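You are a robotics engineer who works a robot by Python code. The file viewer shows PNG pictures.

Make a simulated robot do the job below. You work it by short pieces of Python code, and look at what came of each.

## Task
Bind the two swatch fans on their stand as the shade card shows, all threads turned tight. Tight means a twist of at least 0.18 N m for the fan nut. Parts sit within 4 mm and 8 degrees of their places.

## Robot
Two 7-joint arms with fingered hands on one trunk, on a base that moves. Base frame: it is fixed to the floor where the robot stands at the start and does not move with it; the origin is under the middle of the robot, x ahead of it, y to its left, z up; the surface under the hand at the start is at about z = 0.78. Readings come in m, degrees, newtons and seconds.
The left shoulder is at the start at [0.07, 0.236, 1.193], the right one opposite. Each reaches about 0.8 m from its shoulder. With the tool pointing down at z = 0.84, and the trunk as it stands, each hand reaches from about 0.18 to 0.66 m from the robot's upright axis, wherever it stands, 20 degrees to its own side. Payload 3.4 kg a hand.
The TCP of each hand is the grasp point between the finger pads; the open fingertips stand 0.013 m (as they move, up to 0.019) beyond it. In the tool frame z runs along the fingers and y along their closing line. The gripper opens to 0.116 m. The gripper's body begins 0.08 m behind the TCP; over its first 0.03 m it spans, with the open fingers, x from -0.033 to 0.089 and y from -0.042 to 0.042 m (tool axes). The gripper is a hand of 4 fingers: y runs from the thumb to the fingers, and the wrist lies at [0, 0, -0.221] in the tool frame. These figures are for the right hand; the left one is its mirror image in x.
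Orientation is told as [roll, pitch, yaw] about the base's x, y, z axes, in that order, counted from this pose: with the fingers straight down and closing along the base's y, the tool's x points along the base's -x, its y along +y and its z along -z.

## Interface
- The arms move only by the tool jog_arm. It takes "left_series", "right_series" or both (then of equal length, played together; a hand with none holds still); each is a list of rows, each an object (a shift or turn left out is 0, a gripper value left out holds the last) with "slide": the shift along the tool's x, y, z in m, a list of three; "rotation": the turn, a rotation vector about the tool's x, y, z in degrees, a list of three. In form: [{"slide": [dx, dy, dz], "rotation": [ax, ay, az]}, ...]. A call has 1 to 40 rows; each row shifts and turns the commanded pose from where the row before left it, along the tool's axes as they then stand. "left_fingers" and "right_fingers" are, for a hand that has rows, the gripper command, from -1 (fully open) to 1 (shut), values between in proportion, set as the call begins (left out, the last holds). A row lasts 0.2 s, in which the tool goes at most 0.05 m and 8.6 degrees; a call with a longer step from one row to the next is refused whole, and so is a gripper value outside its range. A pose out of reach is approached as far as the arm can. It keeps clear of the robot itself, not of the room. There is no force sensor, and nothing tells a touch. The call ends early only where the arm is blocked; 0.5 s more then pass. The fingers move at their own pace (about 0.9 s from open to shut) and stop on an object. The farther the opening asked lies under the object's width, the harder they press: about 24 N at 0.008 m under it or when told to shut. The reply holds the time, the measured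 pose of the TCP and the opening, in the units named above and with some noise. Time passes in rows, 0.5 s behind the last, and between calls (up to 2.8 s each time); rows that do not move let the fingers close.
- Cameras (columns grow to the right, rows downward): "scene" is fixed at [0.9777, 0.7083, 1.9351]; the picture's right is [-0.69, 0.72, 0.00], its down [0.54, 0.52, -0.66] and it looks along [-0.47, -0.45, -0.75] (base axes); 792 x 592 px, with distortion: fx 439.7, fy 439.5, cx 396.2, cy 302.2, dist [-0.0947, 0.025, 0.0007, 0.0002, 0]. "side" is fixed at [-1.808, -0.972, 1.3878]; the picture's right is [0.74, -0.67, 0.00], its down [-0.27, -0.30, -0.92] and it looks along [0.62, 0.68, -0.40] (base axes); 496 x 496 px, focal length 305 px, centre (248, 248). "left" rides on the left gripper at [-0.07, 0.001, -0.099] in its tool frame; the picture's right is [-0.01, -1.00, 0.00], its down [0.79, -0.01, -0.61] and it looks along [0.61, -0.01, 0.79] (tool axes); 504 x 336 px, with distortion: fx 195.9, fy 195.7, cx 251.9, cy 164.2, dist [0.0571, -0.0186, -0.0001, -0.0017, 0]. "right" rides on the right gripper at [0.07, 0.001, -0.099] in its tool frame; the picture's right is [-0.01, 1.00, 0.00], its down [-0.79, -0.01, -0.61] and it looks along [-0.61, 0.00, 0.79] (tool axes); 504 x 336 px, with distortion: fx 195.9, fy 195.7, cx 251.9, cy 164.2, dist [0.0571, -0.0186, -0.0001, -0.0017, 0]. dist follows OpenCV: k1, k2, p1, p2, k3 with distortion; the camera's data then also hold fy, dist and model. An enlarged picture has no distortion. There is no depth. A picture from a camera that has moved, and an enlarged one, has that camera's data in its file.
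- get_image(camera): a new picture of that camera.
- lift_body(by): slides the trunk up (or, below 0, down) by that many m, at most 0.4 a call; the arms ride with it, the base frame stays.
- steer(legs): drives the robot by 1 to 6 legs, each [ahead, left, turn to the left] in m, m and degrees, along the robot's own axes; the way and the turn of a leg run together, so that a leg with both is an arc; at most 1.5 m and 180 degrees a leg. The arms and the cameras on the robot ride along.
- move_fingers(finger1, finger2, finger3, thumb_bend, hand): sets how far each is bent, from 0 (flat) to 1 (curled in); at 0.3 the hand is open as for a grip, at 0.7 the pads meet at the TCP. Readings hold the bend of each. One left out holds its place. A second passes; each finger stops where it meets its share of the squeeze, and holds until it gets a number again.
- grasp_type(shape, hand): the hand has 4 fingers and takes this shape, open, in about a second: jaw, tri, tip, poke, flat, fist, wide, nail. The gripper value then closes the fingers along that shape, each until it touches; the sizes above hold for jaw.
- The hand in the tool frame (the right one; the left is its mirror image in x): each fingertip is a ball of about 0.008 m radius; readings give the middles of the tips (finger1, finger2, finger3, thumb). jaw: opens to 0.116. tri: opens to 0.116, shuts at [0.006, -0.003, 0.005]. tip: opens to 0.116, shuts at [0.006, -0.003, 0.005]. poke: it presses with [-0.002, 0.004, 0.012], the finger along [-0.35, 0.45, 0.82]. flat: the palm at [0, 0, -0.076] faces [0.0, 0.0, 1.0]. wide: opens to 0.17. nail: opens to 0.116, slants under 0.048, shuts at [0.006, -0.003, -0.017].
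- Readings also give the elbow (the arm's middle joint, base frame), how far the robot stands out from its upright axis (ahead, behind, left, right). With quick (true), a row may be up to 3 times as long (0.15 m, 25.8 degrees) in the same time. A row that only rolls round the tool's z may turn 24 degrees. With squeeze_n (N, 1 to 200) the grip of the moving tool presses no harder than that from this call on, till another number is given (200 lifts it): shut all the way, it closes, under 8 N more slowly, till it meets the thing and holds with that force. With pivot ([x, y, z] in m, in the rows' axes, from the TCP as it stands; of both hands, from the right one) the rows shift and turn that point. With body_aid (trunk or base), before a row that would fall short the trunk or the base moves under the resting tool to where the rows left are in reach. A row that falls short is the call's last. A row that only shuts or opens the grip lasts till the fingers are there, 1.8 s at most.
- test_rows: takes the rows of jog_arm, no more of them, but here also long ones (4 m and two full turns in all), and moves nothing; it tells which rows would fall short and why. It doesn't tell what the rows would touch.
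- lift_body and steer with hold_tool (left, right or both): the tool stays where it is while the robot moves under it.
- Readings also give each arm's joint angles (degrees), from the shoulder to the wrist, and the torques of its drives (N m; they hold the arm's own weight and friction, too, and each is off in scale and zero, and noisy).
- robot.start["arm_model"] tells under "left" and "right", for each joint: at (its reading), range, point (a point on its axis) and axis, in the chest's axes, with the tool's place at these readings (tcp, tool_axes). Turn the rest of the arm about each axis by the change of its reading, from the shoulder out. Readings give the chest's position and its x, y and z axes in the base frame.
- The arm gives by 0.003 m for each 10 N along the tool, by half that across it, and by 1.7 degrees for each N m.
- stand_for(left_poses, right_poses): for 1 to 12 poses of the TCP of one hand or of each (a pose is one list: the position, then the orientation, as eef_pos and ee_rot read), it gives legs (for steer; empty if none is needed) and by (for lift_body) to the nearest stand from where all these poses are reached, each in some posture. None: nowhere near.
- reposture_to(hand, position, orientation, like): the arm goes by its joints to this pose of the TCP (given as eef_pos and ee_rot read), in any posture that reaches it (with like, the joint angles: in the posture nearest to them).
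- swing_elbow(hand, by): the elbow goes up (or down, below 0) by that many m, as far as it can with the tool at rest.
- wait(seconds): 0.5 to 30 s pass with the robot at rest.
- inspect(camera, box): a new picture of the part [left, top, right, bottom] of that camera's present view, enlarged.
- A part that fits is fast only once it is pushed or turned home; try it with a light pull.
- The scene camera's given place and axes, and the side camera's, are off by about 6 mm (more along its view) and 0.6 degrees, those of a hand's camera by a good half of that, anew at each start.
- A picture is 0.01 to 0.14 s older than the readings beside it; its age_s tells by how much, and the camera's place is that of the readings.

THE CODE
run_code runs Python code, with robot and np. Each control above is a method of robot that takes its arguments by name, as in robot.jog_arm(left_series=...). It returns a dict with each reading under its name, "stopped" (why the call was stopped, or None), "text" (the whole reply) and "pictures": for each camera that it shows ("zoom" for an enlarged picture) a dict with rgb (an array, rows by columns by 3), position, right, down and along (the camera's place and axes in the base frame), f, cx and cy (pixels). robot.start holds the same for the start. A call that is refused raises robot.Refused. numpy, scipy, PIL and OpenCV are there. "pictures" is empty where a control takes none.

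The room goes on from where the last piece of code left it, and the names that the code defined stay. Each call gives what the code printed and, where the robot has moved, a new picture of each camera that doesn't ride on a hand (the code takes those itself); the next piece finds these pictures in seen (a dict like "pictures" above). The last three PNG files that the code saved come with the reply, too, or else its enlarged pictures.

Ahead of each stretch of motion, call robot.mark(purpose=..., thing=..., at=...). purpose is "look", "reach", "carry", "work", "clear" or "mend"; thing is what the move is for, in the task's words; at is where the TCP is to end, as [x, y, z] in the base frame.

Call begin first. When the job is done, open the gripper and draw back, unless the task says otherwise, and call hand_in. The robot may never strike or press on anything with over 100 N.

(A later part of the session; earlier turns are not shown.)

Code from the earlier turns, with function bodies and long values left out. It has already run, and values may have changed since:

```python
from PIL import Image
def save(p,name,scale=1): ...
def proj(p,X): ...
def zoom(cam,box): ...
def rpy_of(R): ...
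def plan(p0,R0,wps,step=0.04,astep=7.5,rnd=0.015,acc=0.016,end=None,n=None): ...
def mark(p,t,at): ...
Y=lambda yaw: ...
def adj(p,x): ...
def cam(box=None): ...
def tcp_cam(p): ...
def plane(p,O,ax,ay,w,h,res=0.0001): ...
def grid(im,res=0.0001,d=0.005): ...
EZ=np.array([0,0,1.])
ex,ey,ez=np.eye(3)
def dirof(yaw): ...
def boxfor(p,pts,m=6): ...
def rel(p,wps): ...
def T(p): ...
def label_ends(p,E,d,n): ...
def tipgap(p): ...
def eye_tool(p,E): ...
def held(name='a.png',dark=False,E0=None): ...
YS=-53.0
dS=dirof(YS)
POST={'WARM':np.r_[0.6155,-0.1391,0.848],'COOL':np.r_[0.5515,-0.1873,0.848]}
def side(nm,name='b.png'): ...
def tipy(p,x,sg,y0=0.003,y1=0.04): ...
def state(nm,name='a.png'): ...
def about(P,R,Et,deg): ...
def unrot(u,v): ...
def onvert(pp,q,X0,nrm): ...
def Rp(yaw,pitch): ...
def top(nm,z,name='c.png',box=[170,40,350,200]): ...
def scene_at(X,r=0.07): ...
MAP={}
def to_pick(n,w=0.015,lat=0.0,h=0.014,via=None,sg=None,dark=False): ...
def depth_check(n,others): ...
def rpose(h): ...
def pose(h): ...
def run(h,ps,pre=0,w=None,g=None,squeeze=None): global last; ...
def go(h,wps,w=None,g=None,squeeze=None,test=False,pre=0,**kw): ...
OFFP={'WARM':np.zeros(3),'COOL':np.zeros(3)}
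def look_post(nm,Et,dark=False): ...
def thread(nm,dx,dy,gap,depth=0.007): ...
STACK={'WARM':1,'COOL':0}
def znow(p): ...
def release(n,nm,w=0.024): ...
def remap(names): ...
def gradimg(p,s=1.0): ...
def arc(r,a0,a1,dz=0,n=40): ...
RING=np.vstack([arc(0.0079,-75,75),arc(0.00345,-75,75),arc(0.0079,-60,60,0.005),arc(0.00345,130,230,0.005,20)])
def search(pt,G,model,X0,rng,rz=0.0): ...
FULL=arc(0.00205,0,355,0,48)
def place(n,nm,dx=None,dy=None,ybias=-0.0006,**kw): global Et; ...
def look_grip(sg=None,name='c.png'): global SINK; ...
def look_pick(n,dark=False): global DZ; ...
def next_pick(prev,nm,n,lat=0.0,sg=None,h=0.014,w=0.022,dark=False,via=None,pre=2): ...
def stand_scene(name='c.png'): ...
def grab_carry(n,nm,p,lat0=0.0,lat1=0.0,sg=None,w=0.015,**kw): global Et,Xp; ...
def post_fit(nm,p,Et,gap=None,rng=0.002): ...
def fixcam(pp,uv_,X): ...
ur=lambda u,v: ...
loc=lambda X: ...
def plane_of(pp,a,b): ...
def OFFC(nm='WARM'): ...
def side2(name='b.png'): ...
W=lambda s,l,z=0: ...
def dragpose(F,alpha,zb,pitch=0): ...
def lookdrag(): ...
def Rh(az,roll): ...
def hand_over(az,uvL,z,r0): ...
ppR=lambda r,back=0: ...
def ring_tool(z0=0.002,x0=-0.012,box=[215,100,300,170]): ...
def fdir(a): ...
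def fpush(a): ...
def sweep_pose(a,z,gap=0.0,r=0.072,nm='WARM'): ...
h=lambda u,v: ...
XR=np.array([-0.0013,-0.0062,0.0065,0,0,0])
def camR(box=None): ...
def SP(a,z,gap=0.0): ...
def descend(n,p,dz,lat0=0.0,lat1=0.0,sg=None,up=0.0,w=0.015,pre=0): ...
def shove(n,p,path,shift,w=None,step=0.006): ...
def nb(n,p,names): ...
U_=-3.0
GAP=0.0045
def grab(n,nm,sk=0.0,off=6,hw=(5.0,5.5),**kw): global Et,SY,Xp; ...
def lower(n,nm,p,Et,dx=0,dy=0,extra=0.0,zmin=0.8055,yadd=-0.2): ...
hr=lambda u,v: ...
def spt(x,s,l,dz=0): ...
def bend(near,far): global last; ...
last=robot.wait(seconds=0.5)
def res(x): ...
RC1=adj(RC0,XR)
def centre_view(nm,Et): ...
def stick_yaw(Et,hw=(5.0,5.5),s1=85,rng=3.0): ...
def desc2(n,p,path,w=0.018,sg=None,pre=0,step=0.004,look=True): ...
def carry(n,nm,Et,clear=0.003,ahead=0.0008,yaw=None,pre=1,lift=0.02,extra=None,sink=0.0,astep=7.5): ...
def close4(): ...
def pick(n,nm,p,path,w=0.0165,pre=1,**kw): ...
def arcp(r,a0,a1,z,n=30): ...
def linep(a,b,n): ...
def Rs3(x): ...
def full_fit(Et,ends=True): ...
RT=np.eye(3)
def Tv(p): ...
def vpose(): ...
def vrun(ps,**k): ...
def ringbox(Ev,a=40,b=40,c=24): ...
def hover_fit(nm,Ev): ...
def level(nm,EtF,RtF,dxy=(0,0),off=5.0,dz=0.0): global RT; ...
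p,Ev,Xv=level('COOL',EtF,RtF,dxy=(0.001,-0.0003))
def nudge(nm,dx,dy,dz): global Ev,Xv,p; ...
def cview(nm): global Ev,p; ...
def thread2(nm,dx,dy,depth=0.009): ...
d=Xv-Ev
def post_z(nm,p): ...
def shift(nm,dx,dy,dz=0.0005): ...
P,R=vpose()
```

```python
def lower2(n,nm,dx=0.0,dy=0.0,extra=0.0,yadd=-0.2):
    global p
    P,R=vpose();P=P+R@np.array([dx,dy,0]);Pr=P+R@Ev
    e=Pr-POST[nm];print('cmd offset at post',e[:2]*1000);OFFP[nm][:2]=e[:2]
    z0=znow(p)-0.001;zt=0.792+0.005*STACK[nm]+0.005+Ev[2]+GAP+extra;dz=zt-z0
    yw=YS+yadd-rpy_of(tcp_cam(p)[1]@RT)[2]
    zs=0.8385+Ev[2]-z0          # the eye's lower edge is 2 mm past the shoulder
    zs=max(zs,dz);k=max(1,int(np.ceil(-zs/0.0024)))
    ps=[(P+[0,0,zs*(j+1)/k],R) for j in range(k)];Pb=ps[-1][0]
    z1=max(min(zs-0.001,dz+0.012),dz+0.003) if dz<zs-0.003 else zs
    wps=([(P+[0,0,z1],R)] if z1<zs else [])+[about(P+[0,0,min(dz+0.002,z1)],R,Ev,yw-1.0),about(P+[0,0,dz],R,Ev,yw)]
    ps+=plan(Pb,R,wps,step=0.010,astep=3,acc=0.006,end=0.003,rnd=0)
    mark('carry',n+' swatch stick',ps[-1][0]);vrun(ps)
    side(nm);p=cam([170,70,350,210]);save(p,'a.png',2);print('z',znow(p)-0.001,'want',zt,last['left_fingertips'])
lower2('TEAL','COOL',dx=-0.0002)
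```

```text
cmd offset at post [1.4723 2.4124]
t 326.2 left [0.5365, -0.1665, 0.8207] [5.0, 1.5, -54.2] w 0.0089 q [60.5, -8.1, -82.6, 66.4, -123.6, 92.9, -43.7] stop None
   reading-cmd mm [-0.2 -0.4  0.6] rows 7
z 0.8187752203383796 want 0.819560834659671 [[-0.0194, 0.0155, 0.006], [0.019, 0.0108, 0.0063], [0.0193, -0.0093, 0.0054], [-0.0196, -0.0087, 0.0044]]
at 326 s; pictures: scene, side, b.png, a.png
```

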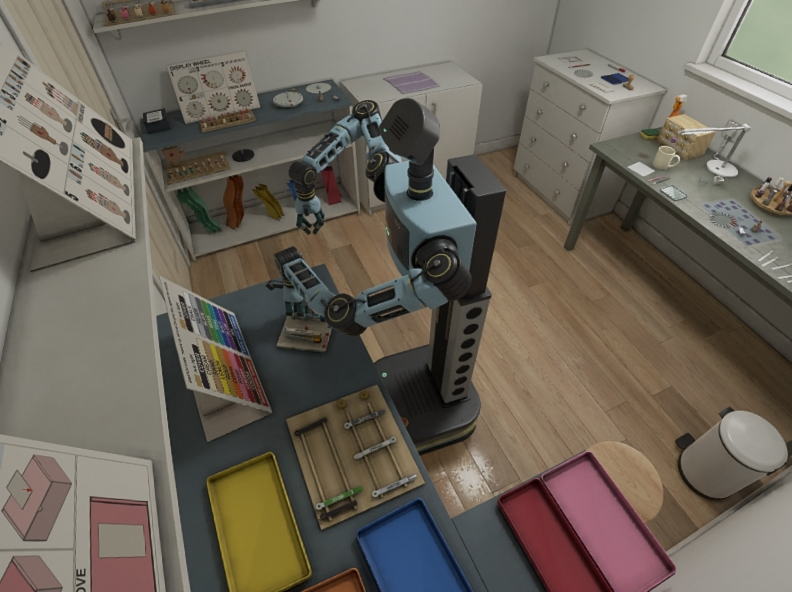

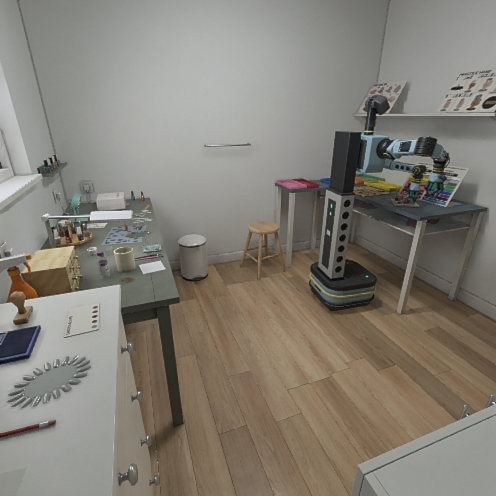

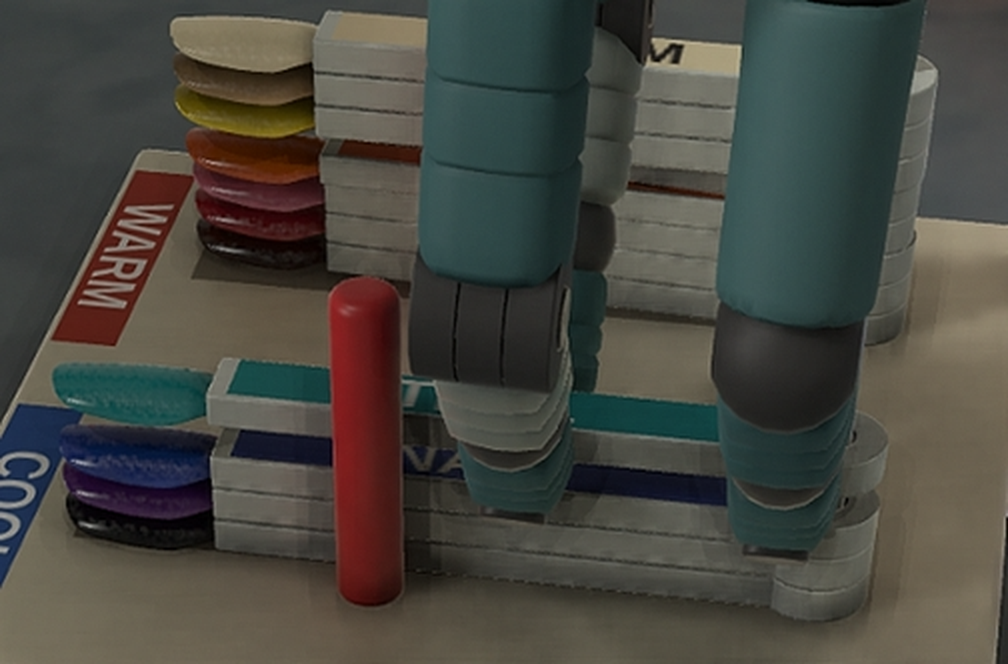

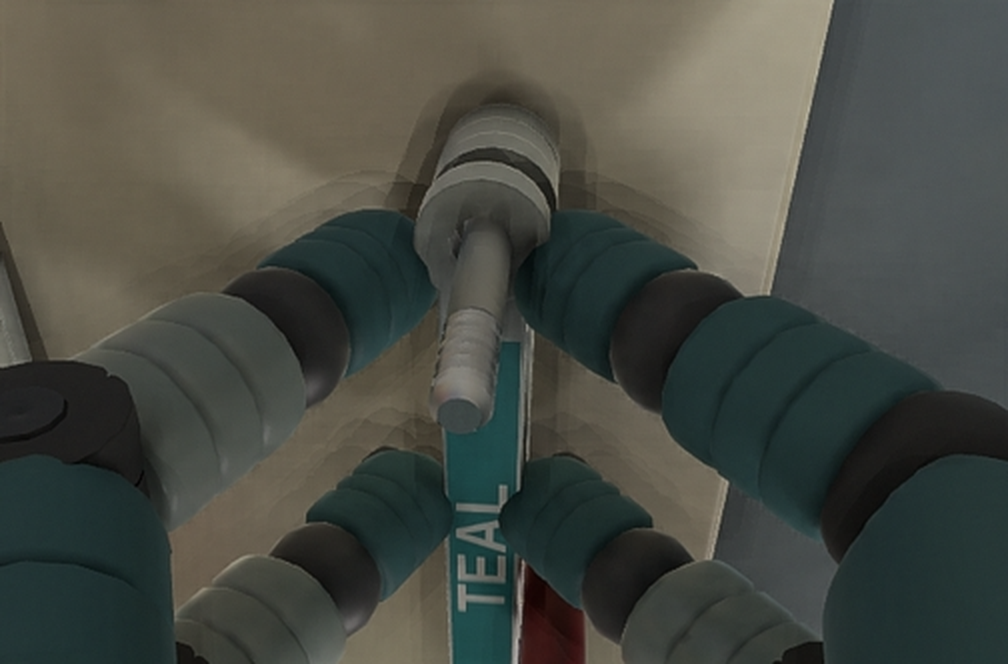

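```python
RT=np.eye(3)
p=next_pick('TEAL','COOL','MOSS',lat=-0.003,w=0.024,pre=2,h=0.014)
E,yaw=MAP['MOSS'];pz=cam();Image.fromarray(grid(plane(pz,E+0.04*dirof(yaw),-Y(yaw)[:,1],-dirof(yaw),0.1,0.13,0.0002),0.0002,0.005)).save('a.png')
```

```text
t 331.7 left [0.8647, 0.3422, 0.8198] [0.0, 0.3, -22.3] w 0.0226 q [50.4, 65.7, -61.5, 67.4, -101.2, 76.7, -85.6] stop None
   reading-cmd mm [-0.7 -1.5  1.8] rows 19
eye in tool [-20.2965   5.1002  19.9731] ri,ro 3.64 7.8 0.04 DZ mm -0.2 by reading 0.7 yaw -22.28 off -0.19 0.71
at 332 s; pictures: scene, side, b.png, c.png, a.png
```

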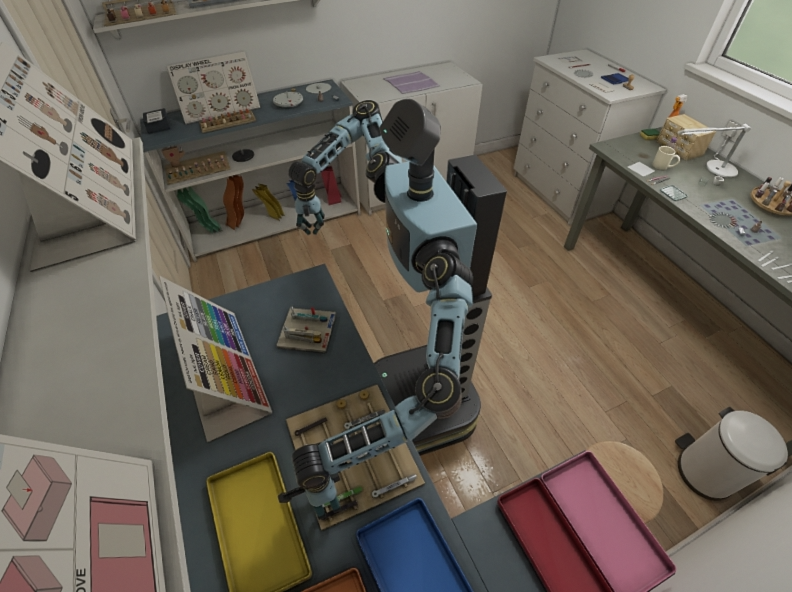

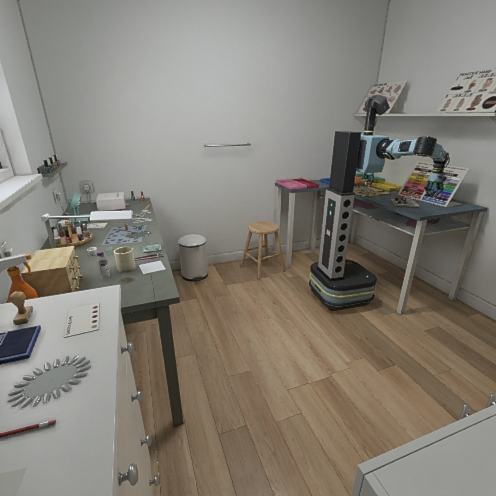

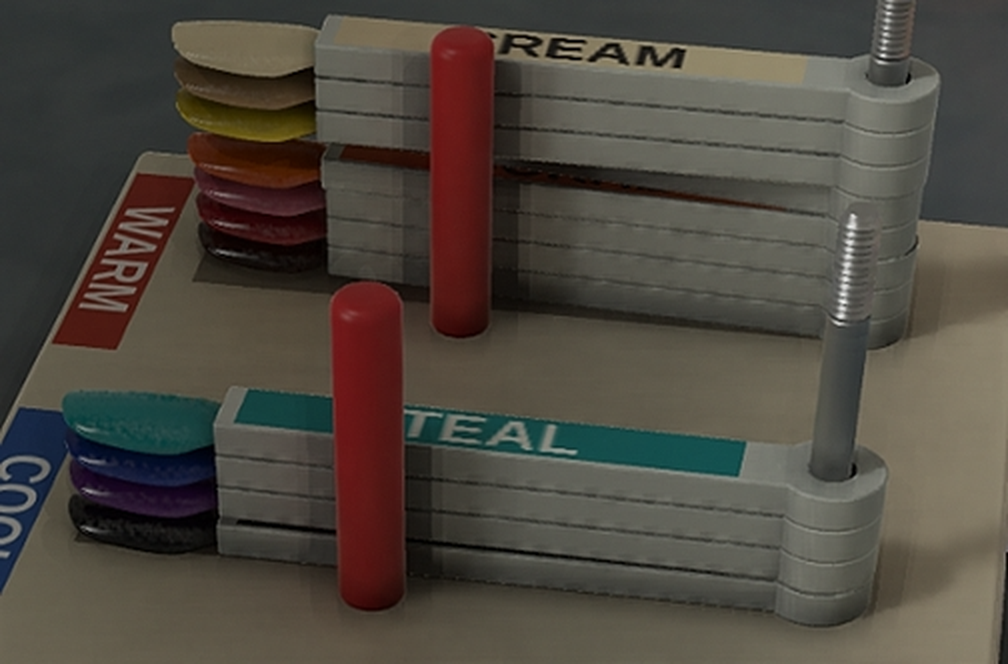

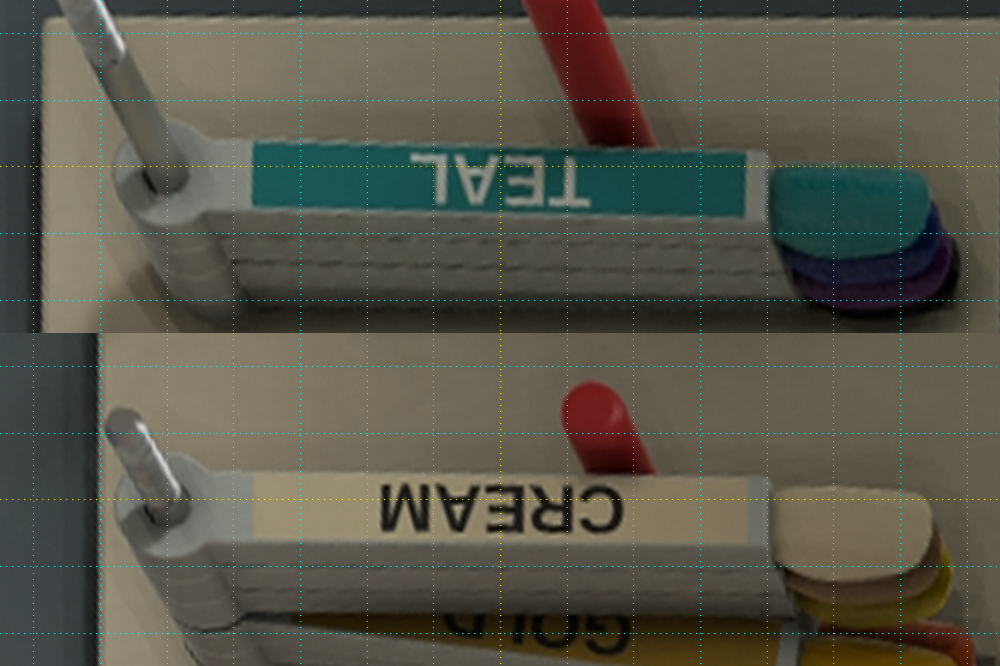

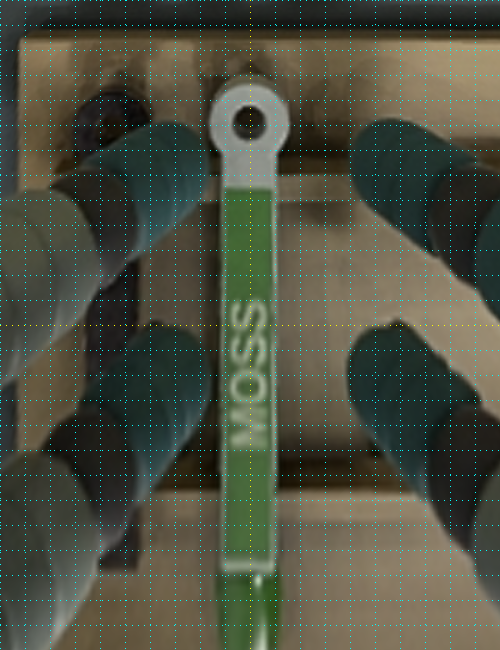

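```python
def grip4(n):
    P,R=pose('left');mark('carry',n+' swatch stick',P+[0,0,0.006])
    run('left',[(P,R)]*5+[(P+[0,0,0.006],R)],g=1.0,squeeze=6);print(last['left_bend'],last['left_fingertips'])
def freeze(f=0.688,t=0.68):
    global last
    last=robot.move_fingers(finger1=f,finger2=f,finger3=f,thumb_bend=t,hand='left');print(last['left_bend'],last['left_fingertips'],last['left_gripper_width'])
p,E=desc2('MOSS',p,[(0,-3.2,10),(0,-3.2,6.5),(0,-6.5,4.7),(0,-10.3,2),(0,-9.8,0),(0,-9.3,U_)],w=0.017,pre=1,step=0.0035)
assert -0.0032<SINK<-0.0014 and abs(E[1])<0.0025 and -0.0245<E[0]<-0.019,'check the grip'
grip4('MOSS');freeze()
SY=0;EtF,RtF,xF=full_fit(np.array([-0.0255,0.0005,0.002]))
```

```text
t 334.0 left [0.8638, 0.3377, 0.8037] [-0.1, 0.0, -22.3] w 0.0182 q [48.7, 64.7, -61.9, 66.5, -101.3, 74.1, -85.5] stop None
   reading-cmd mm [ 1.6 -3.   3.9] rows 8
grip: eye in tool [-20.0426  -1.1135   5.    ] 3.7 8.02 0.07 too high by mm -2.3 -1.7 [[-0.0188, 0.0157, 0.0042], [0.0184, 0.0158, 0.0036], [0.0187, -0.0169, 0.0041], [-0.0185, -0.0171, 0.0037]]
[9.09, 7.06, 4.77, 0.32, 0.03, -0.04, -0.01]
t 335.8 left [0.8637, 0.3379, 0.8083] [0.0, 0.0, -22.3] w 0.0109 q [49.1, 65.1, -61.7, 67.2, -101.3, 74.8, -85.2] stop None
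   reading-cmd mm [ 1.5 -2.8  2.5] rows 6
[0.67, 0.68, 0.68, 0.66] [[-0.019, 0.0131, 0.0041], [0.0192, 0.0123, 0.0038], [0.0185, -0.0109, 0.0036], [-0.019, -0.0129, 0.0039]]
[0.66, 0.67, 0.67, 0.67] [[-0.0184, 0.0137, 0.0043], [0.0191, 0.0117, 0.0051], [0.0188, -0.0119, 0.0053], [-0.0187, -0.0123, 0.0035]] 0.0107
-1.145 [-23.74  -0.58   2.71   0.21  -0.81   2.52]
-1.143 [-23.83  -0.57   2.49   0.21  -0.91   2.41]
-1.137 [-23.66  -0.59   3.03   0.17   0.64   2.59]
-1.137 [-23.66  -0.59   3.03   0.17   0.64   2.6 ]
at 337 s; pictures: scene, side, a.png, c.png
```

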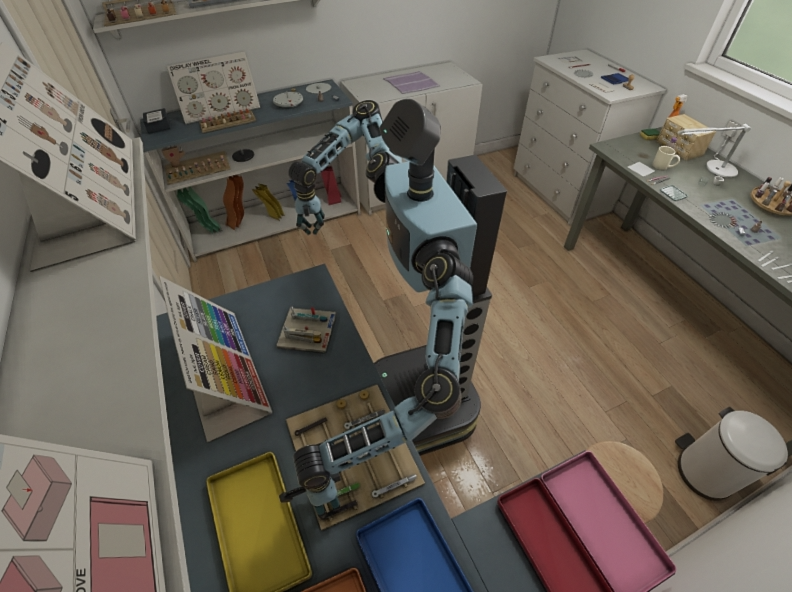

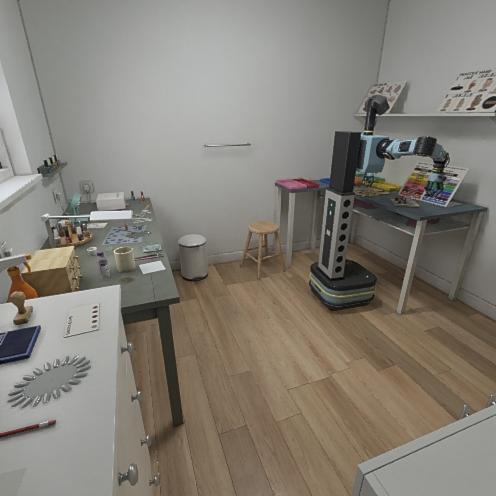

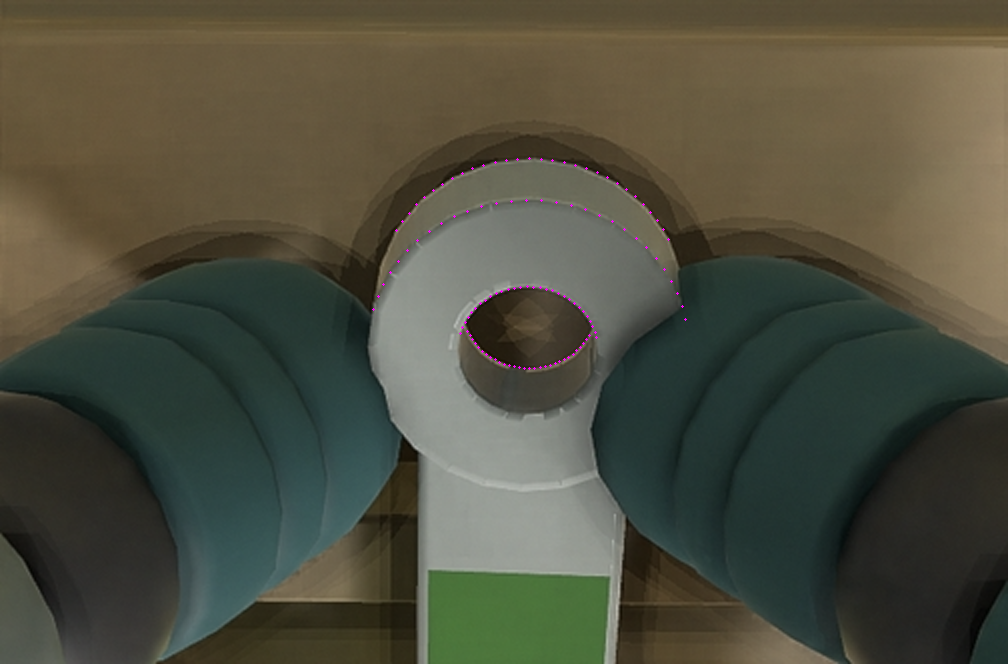

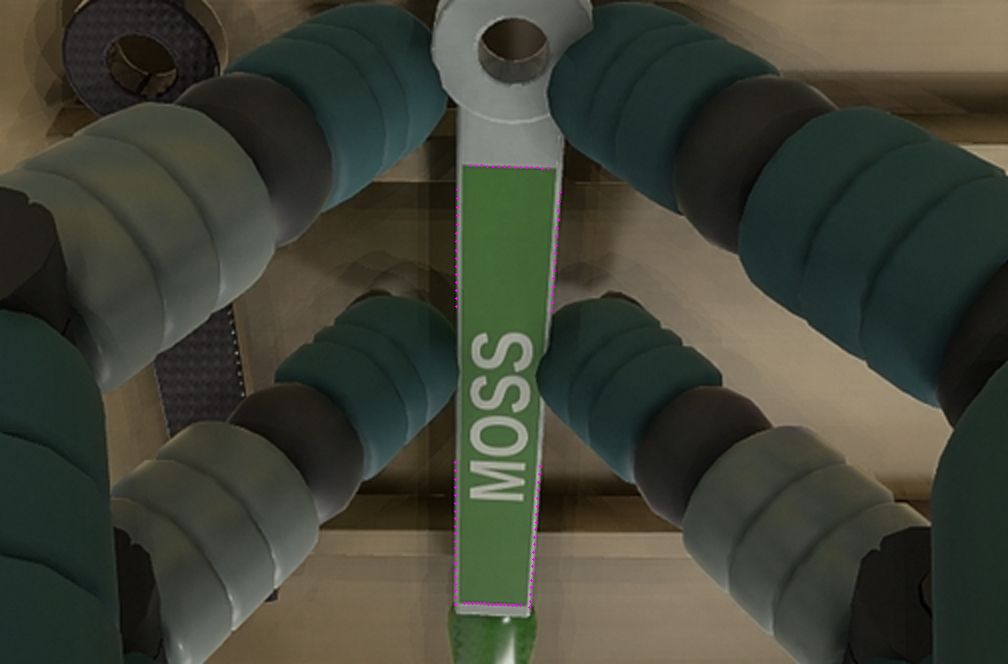

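```python
import inspect as _i
print(pose('left'),pose('right'))
```

```text
(array([0.8622, 0.3407, 0.8058]), array([[-0.9273,  0.3743,  0.0037],
       [ 0.3743,  0.9273, -0.0047],
       [-0.0052, -0.003 , -1.    ]])) (array([ 0.307 , -0.3613,  0.93  ]), array([[-0.682 , -0.7314,  0.    ],
       [-0.7314,  0.682 ,  0.    ],
       [-0.    ,  0.    , -1.    ]]))
at 337 s; pictures: none, as the robot has not moved
```

```python
n='MOSS';nm='COOL';Et=EtF.copy()
p=carry(n,nm,Et,yaw=YS-5,lift=0.028,pre=0)
SY=0.0
EtF,RtF,xF=full_fit(Et)
Et2,Xp=post_fit(nm,p,EtF)
```

```text
t 341.5 left [0.5387, -0.1688, 0.86] [0.3, 0.4, -58.1] w 0.0102 q [63.8, -3.6, -79.6, 73.8, -118.6, 93.6, -46.2] stop None
   reading-cmd mm [-2.5 -3.4  1.3] rows 19
post in tool (by readings) [-22.1291   0.7705  12.0211] eye [-23.7374  -0.5753   2.712 ] [  0.3798   0.2892 -58.0338] [[-0.0184, 0.0137, 0.0043], [0.0191, 0.0117, 0.0051], [0.0188, -0.0119, 0.0053], [-0.0182, -0.0105, 0.0038]]
-0.972 [-24.18  -0.57   2.26  -0.07  -1.48   0.93]
-0.972 [-24.18  -0.57   2.26  -0.07  -1.49   0.93]
-0.972 [-24.17  -0.57   2.27  -0.07  -1.48   0.93]
-0.972 [-24.18  -0.57   2.26  -0.05  -1.49   0.88]
ring [-24.2056  -0.6016   2.2622] post [-21.7556  -2.6616  11.8011] delta [ 2.45 -2.06] gap 4.5 0.44 0.35
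at 342 s; pictures: scene, side, b.png, c.png, a.png
```

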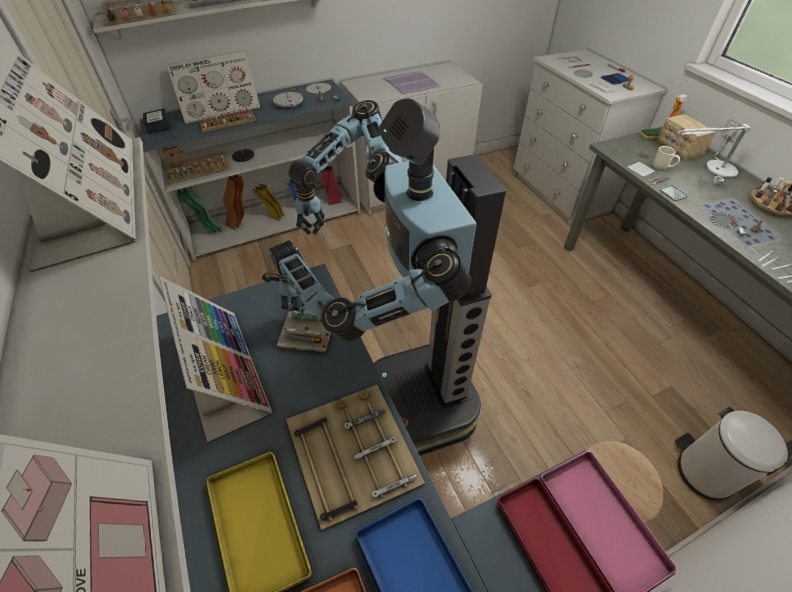

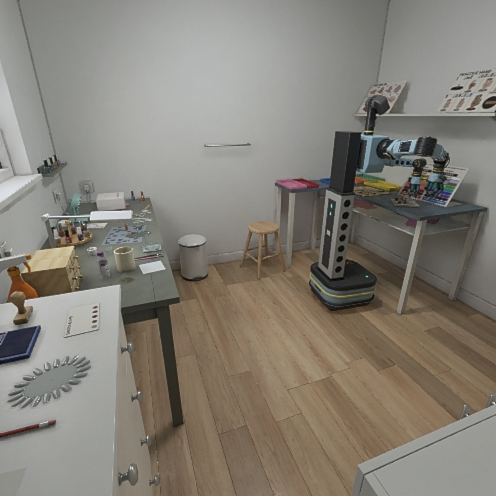

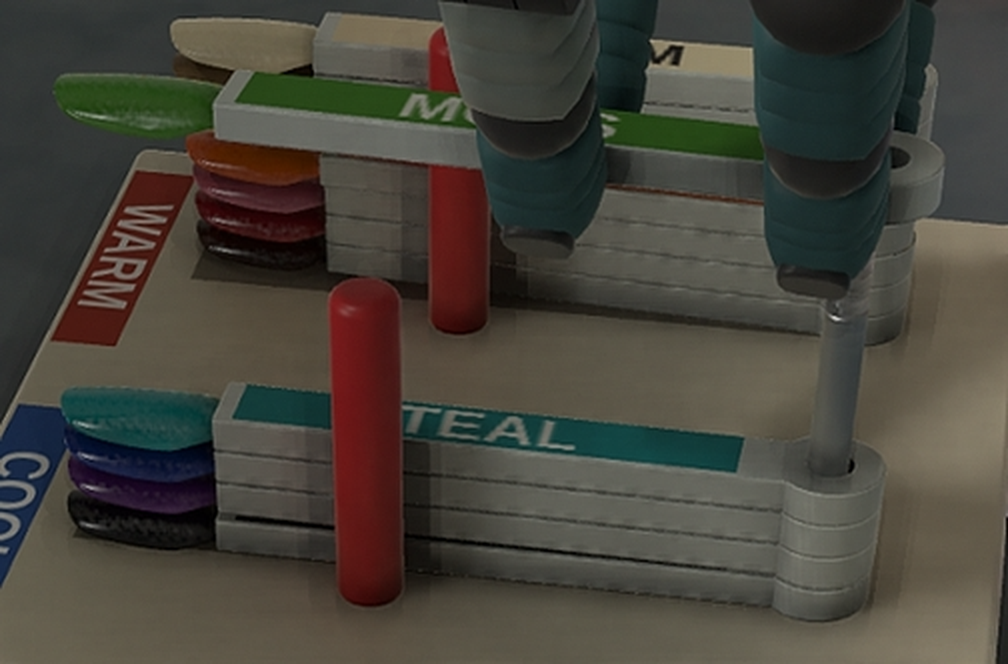

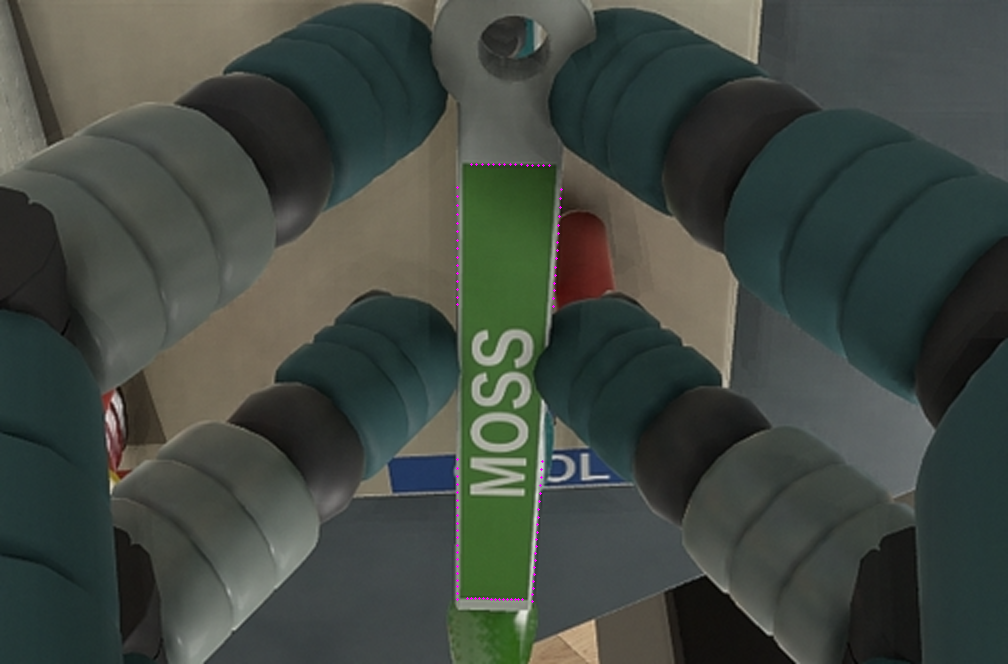

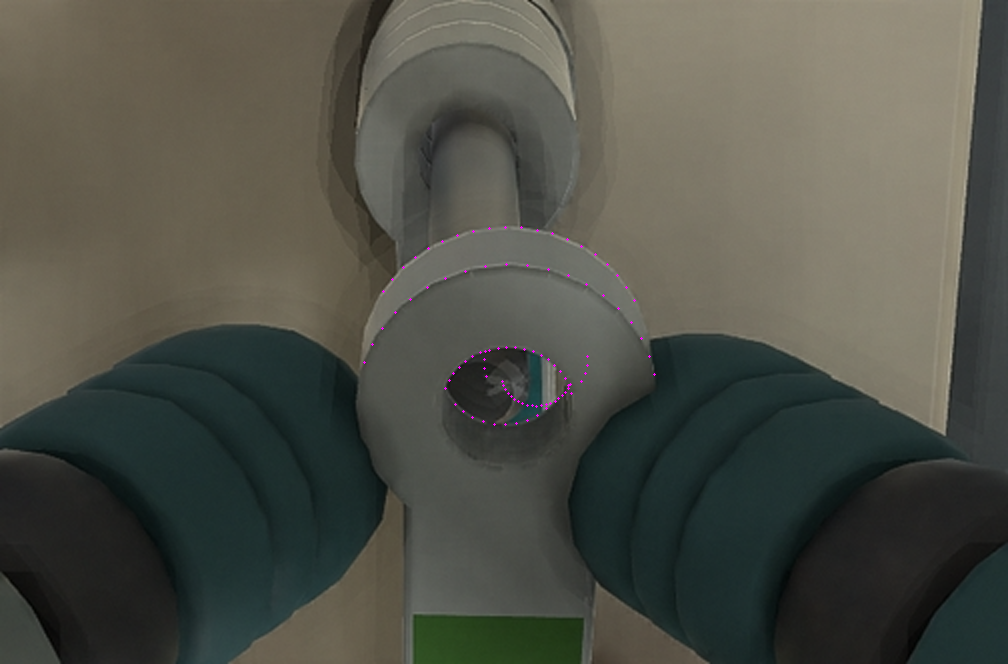

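```python
p,Ev,Xv=level(nm,EtF,RtF,dxy=(0.0005,0.0003),dz=-0.001)
pt=Tv(p)
a=grid(plane(pt,np.r_[Ev[:2],Xv[2]],-ey,-ex,0.02001,0.02401,0.00004),0.00004,0.001)
Image.fromarray(a).save('c.png')
```

```text
t 342.8 left [0.5397, -0.1663, 0.8585] [1.0, 1.7, -58.6] w 0.0102 q [64.2, -4.5, -79.9, 72.0, -117.9, 94.6, -47.4] stop None
   reading-cmd mm [-1.5 -1.3  0.1] rows 1
ring [-24.138   -0.5527   2.8963] delta [ 1.73 -0.53] gap 1.1 0.51 0.67 stick rpy [  0.0682   0.2164 -58.5354] [[-0.0184, 0.0137, 0.0043], [0.0191, 0.0117, 0.0051], [0.0188, -0.0119, 0.0053], [-0.0182, -0.0105, 0.0038]]
at 343 s; pictures: scene, side, a.png, b.png, c.png
```

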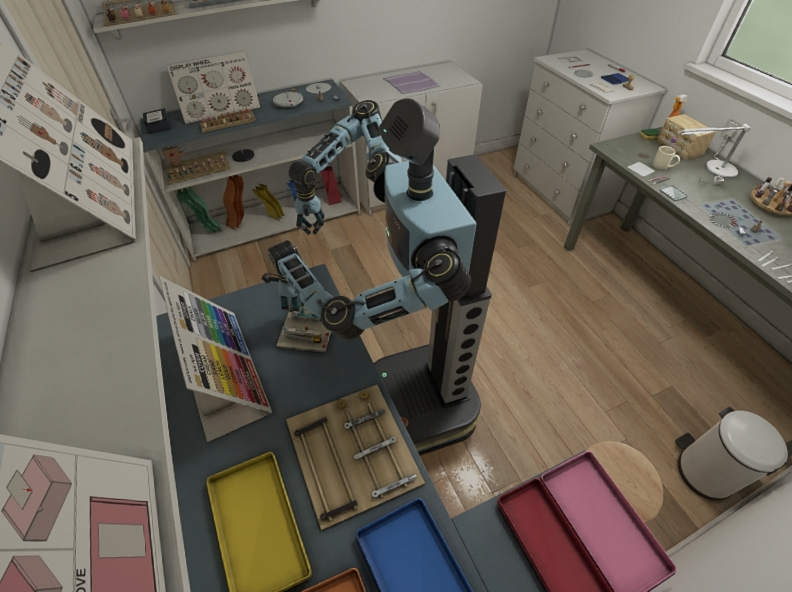

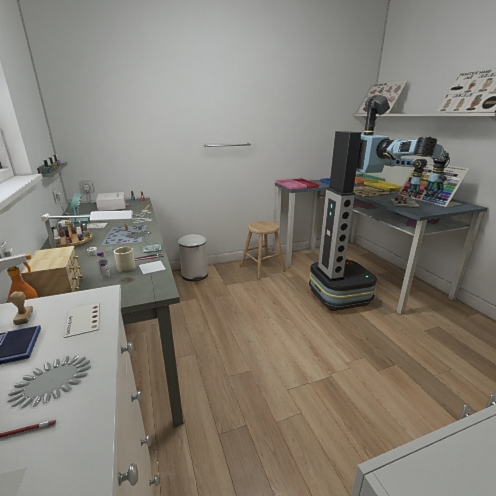

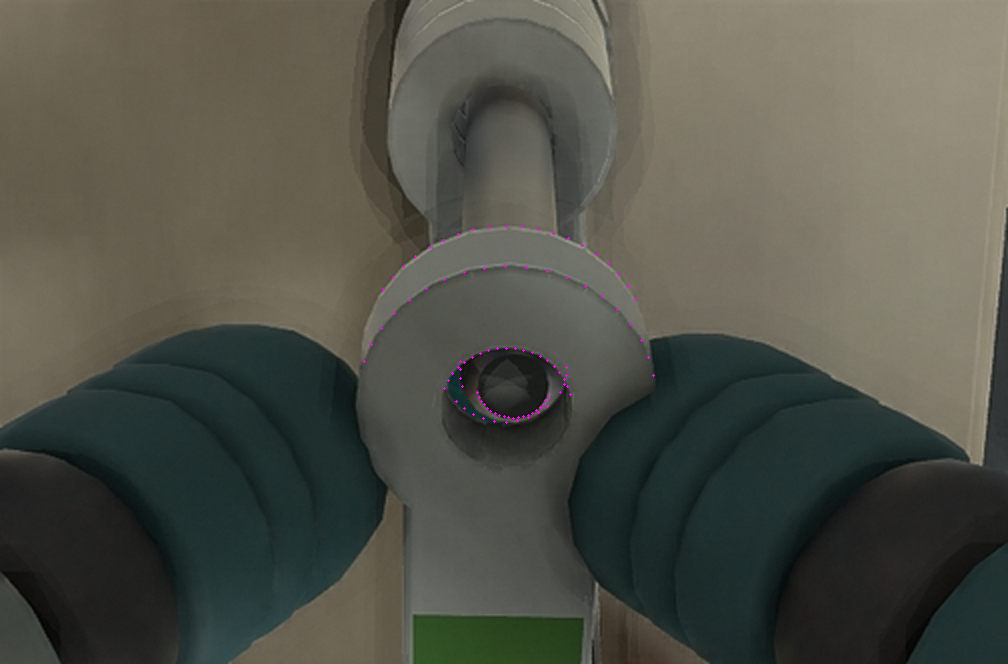

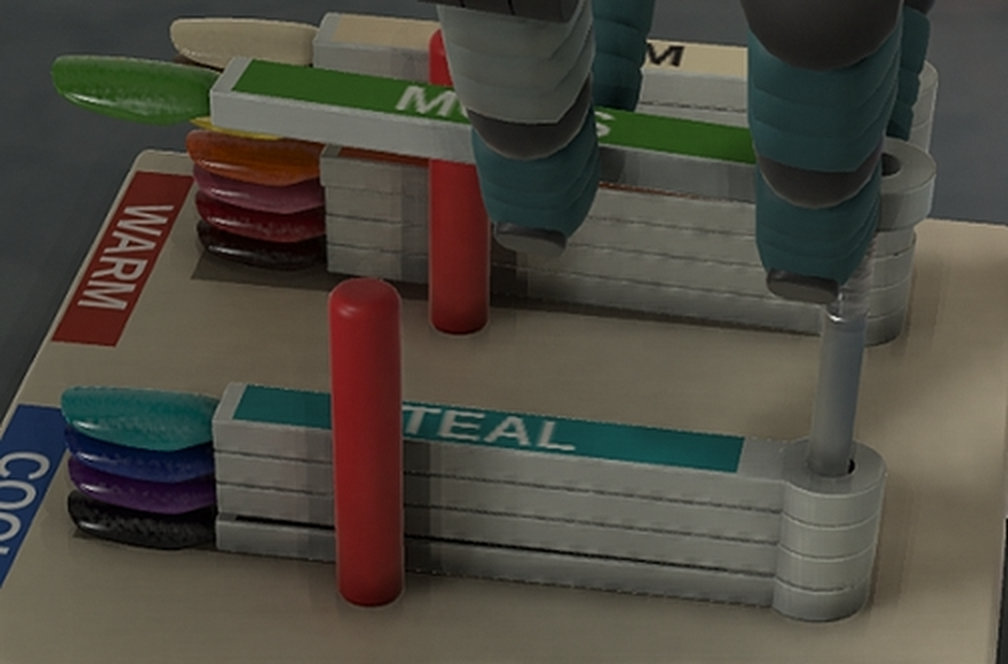

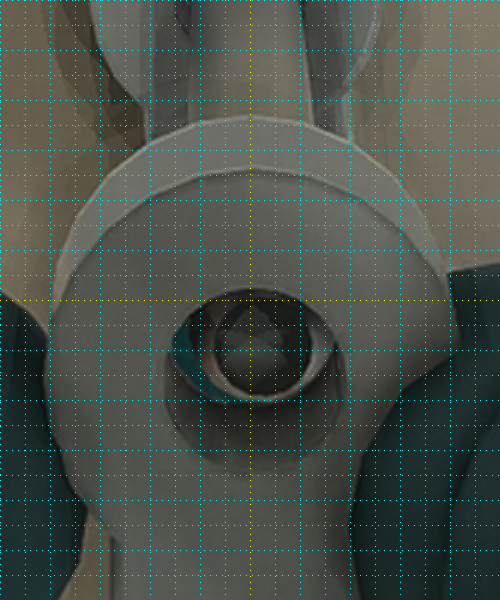

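```python
nudge(nm,0.0011,-0.0004,-0.0003)
```

```text
t 343.4 left [0.539, -0.1646, 0.8585] [1.0, 1.7, -58.6] w 0.0102 q [64.1, -4.1, -79.9, 72.8, -117.9, 94.7, -47.0] stop None
   reading-cmd mm [-1.3 -0.3 -0.2] rows 2
ring [-24.128   -0.5427   2.8963] delta [-0.37 -0.72] gap 1.1 0.51 0.54 stick rpy [  0.0682   0.2164 -58.5354] [[-0.0184, 0.0137, 0.0043], [0.0191, 0.0117, 0.0051], [0.0188, -0.0119, 0.0053], [-0.0182, -0.0105, 0.0038]]
at 343 s; pictures: scene, side, a.png, b.png
```

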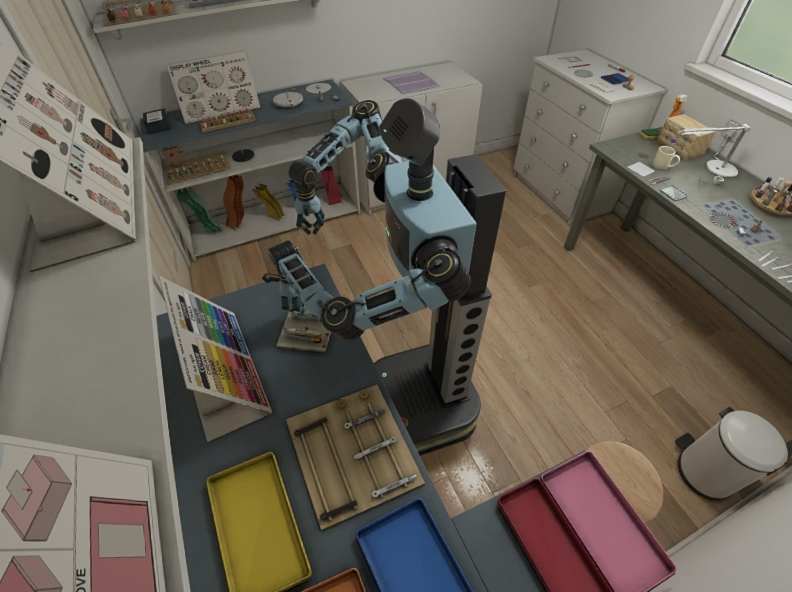

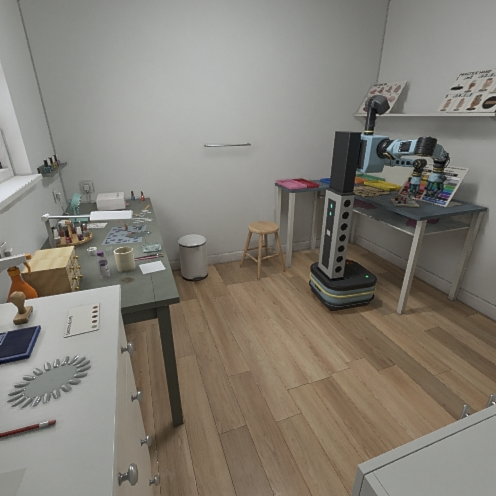

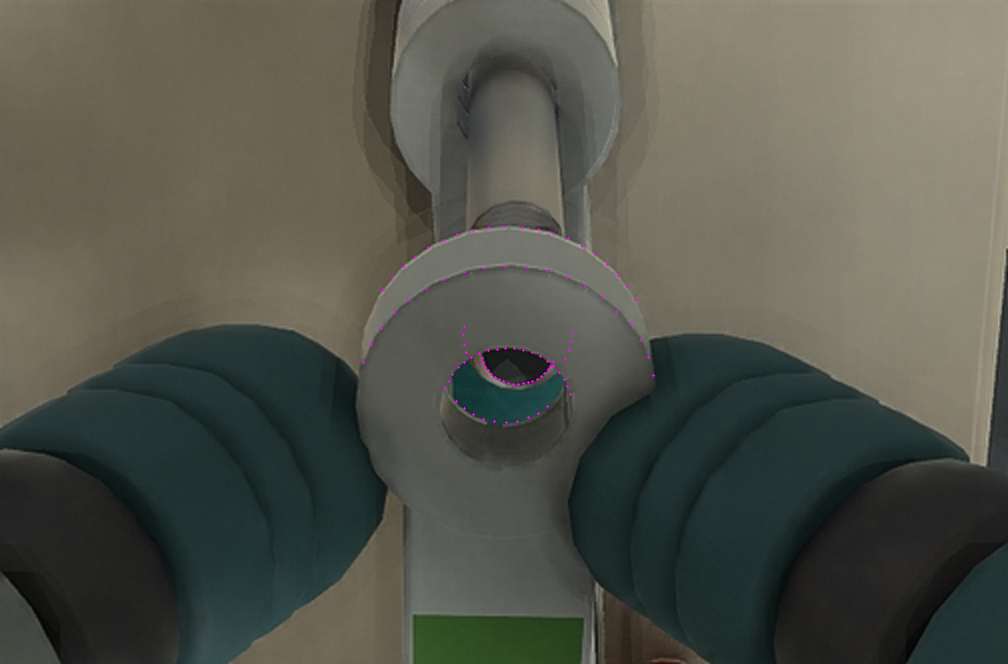

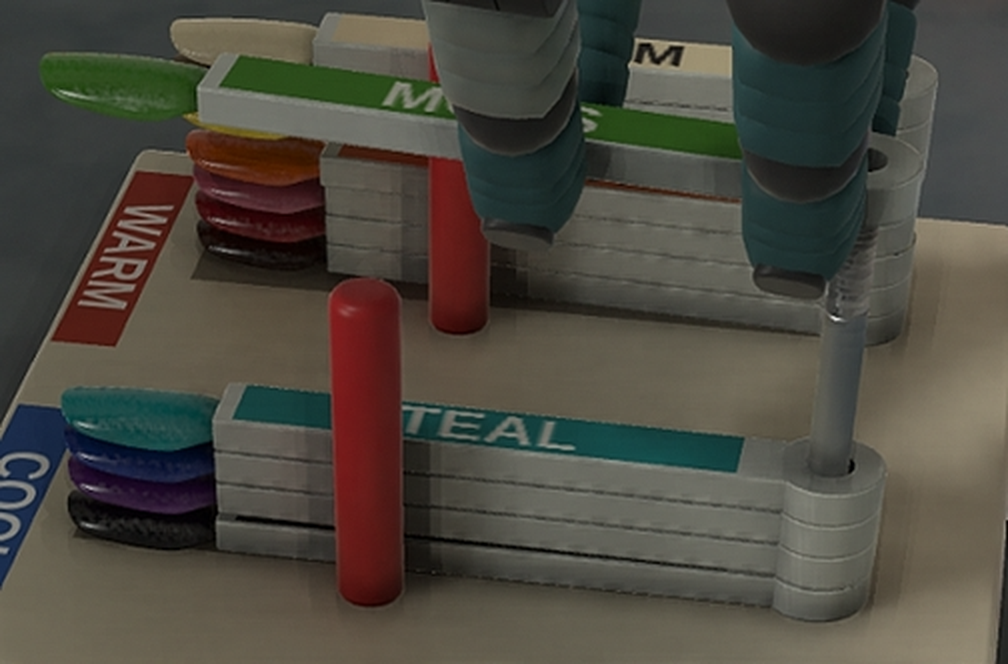

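```python
P,R=vpose();e=P+R@Ev-POST[nm];print(e*1000,OFFP[nm]*1000,'want shift in tool',R.T@(OFFP[nm]-np.r_[e[:2],0])*1000)
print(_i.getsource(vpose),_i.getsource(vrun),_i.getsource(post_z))
```

```text
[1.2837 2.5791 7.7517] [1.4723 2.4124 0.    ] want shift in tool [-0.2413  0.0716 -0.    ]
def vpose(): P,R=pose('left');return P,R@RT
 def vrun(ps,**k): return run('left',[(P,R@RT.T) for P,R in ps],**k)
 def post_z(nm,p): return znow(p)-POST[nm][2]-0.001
at 343 s; pictures: none, as the robot has not moved
```

```python
d=thread2(nm,-0.0005,-0.0003,depth=0.007)
```

```text
t 344.6 left [0.5396, -0.1651, 0.8509] [1.0, 1.7, -58.6] w 0.0102 q [63.6, -4.5, -80.4, 71.6, -118.3, 93.8, -47.5] stop None
   reading-cmd mm [-0.7 -0.3  0.3] rows 5
ring moved [-0.03 -0.03] post-ring [-0.08 -1.21 -1.46] 0.45 0.35 [[-0.0184, 0.0137, 0.0043], [0.0191, 0.0117, 0.0051], [0.0188, -0.0119, 0.0053], [-0.0182, -0.0105, 0.0038]]
at 345 s; pictures: scene, side, a.png, b.png
```

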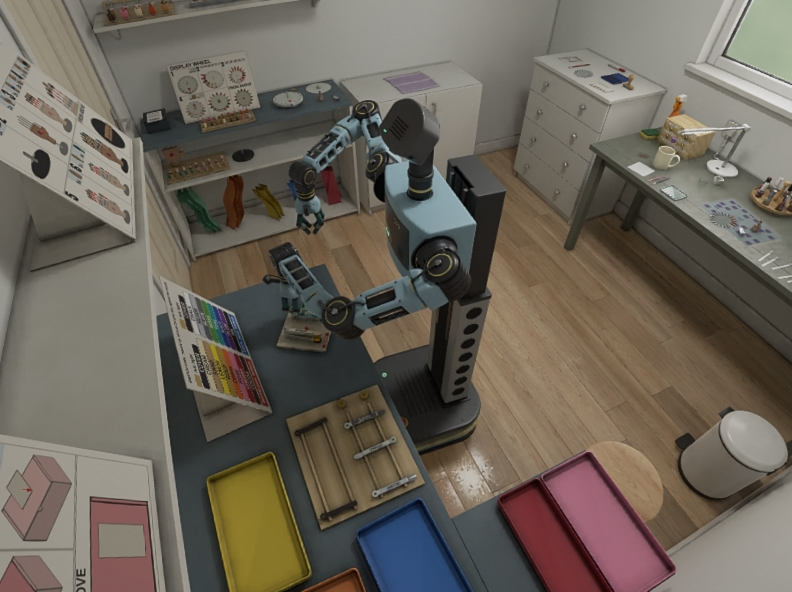

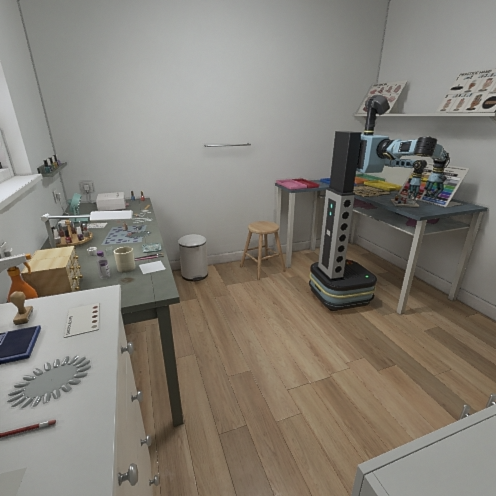

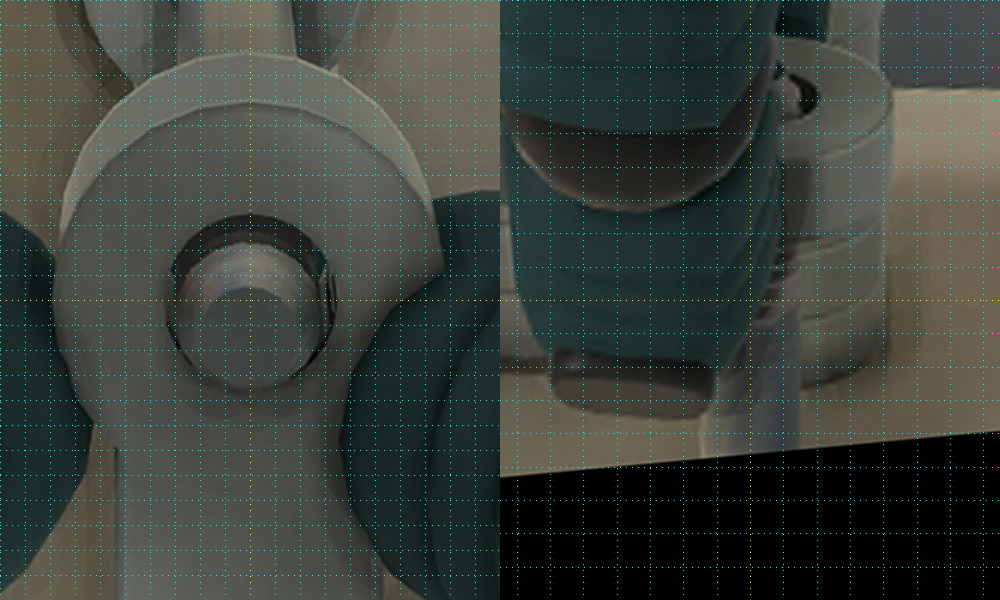

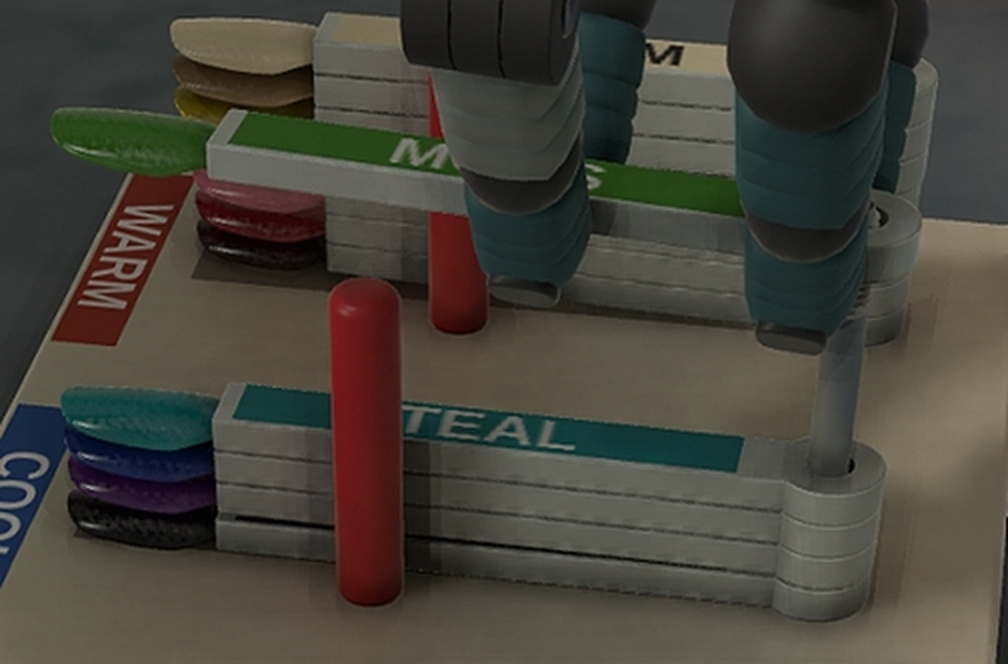

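```python
lower2(n,nm,0.0004,0.0)
```

```text
cmd offset at post [1.0728 2.294 ]
t 347.3 left [0.5377, -0.1669, 0.8268] [1.1, 1.5, -53.3] w 0.0106 q [60.5, -5.3, -80.6, 69.1, -121.4, 91.6, -43.8] stop None
   reading-cmd mm [-0.6 -1.2  1.3] rows 8
z 0.8247300227612833 want 0.8243963209168063 [[-0.0184, 0.0137, 0.0043], [0.0191, 0.0117, 0.0051], [0.0188, -0.0119, 0.0053], [-0.0178, -0.012, 0.0054]]
at 349 s; pictures: scene, side, b.png, a.png
```

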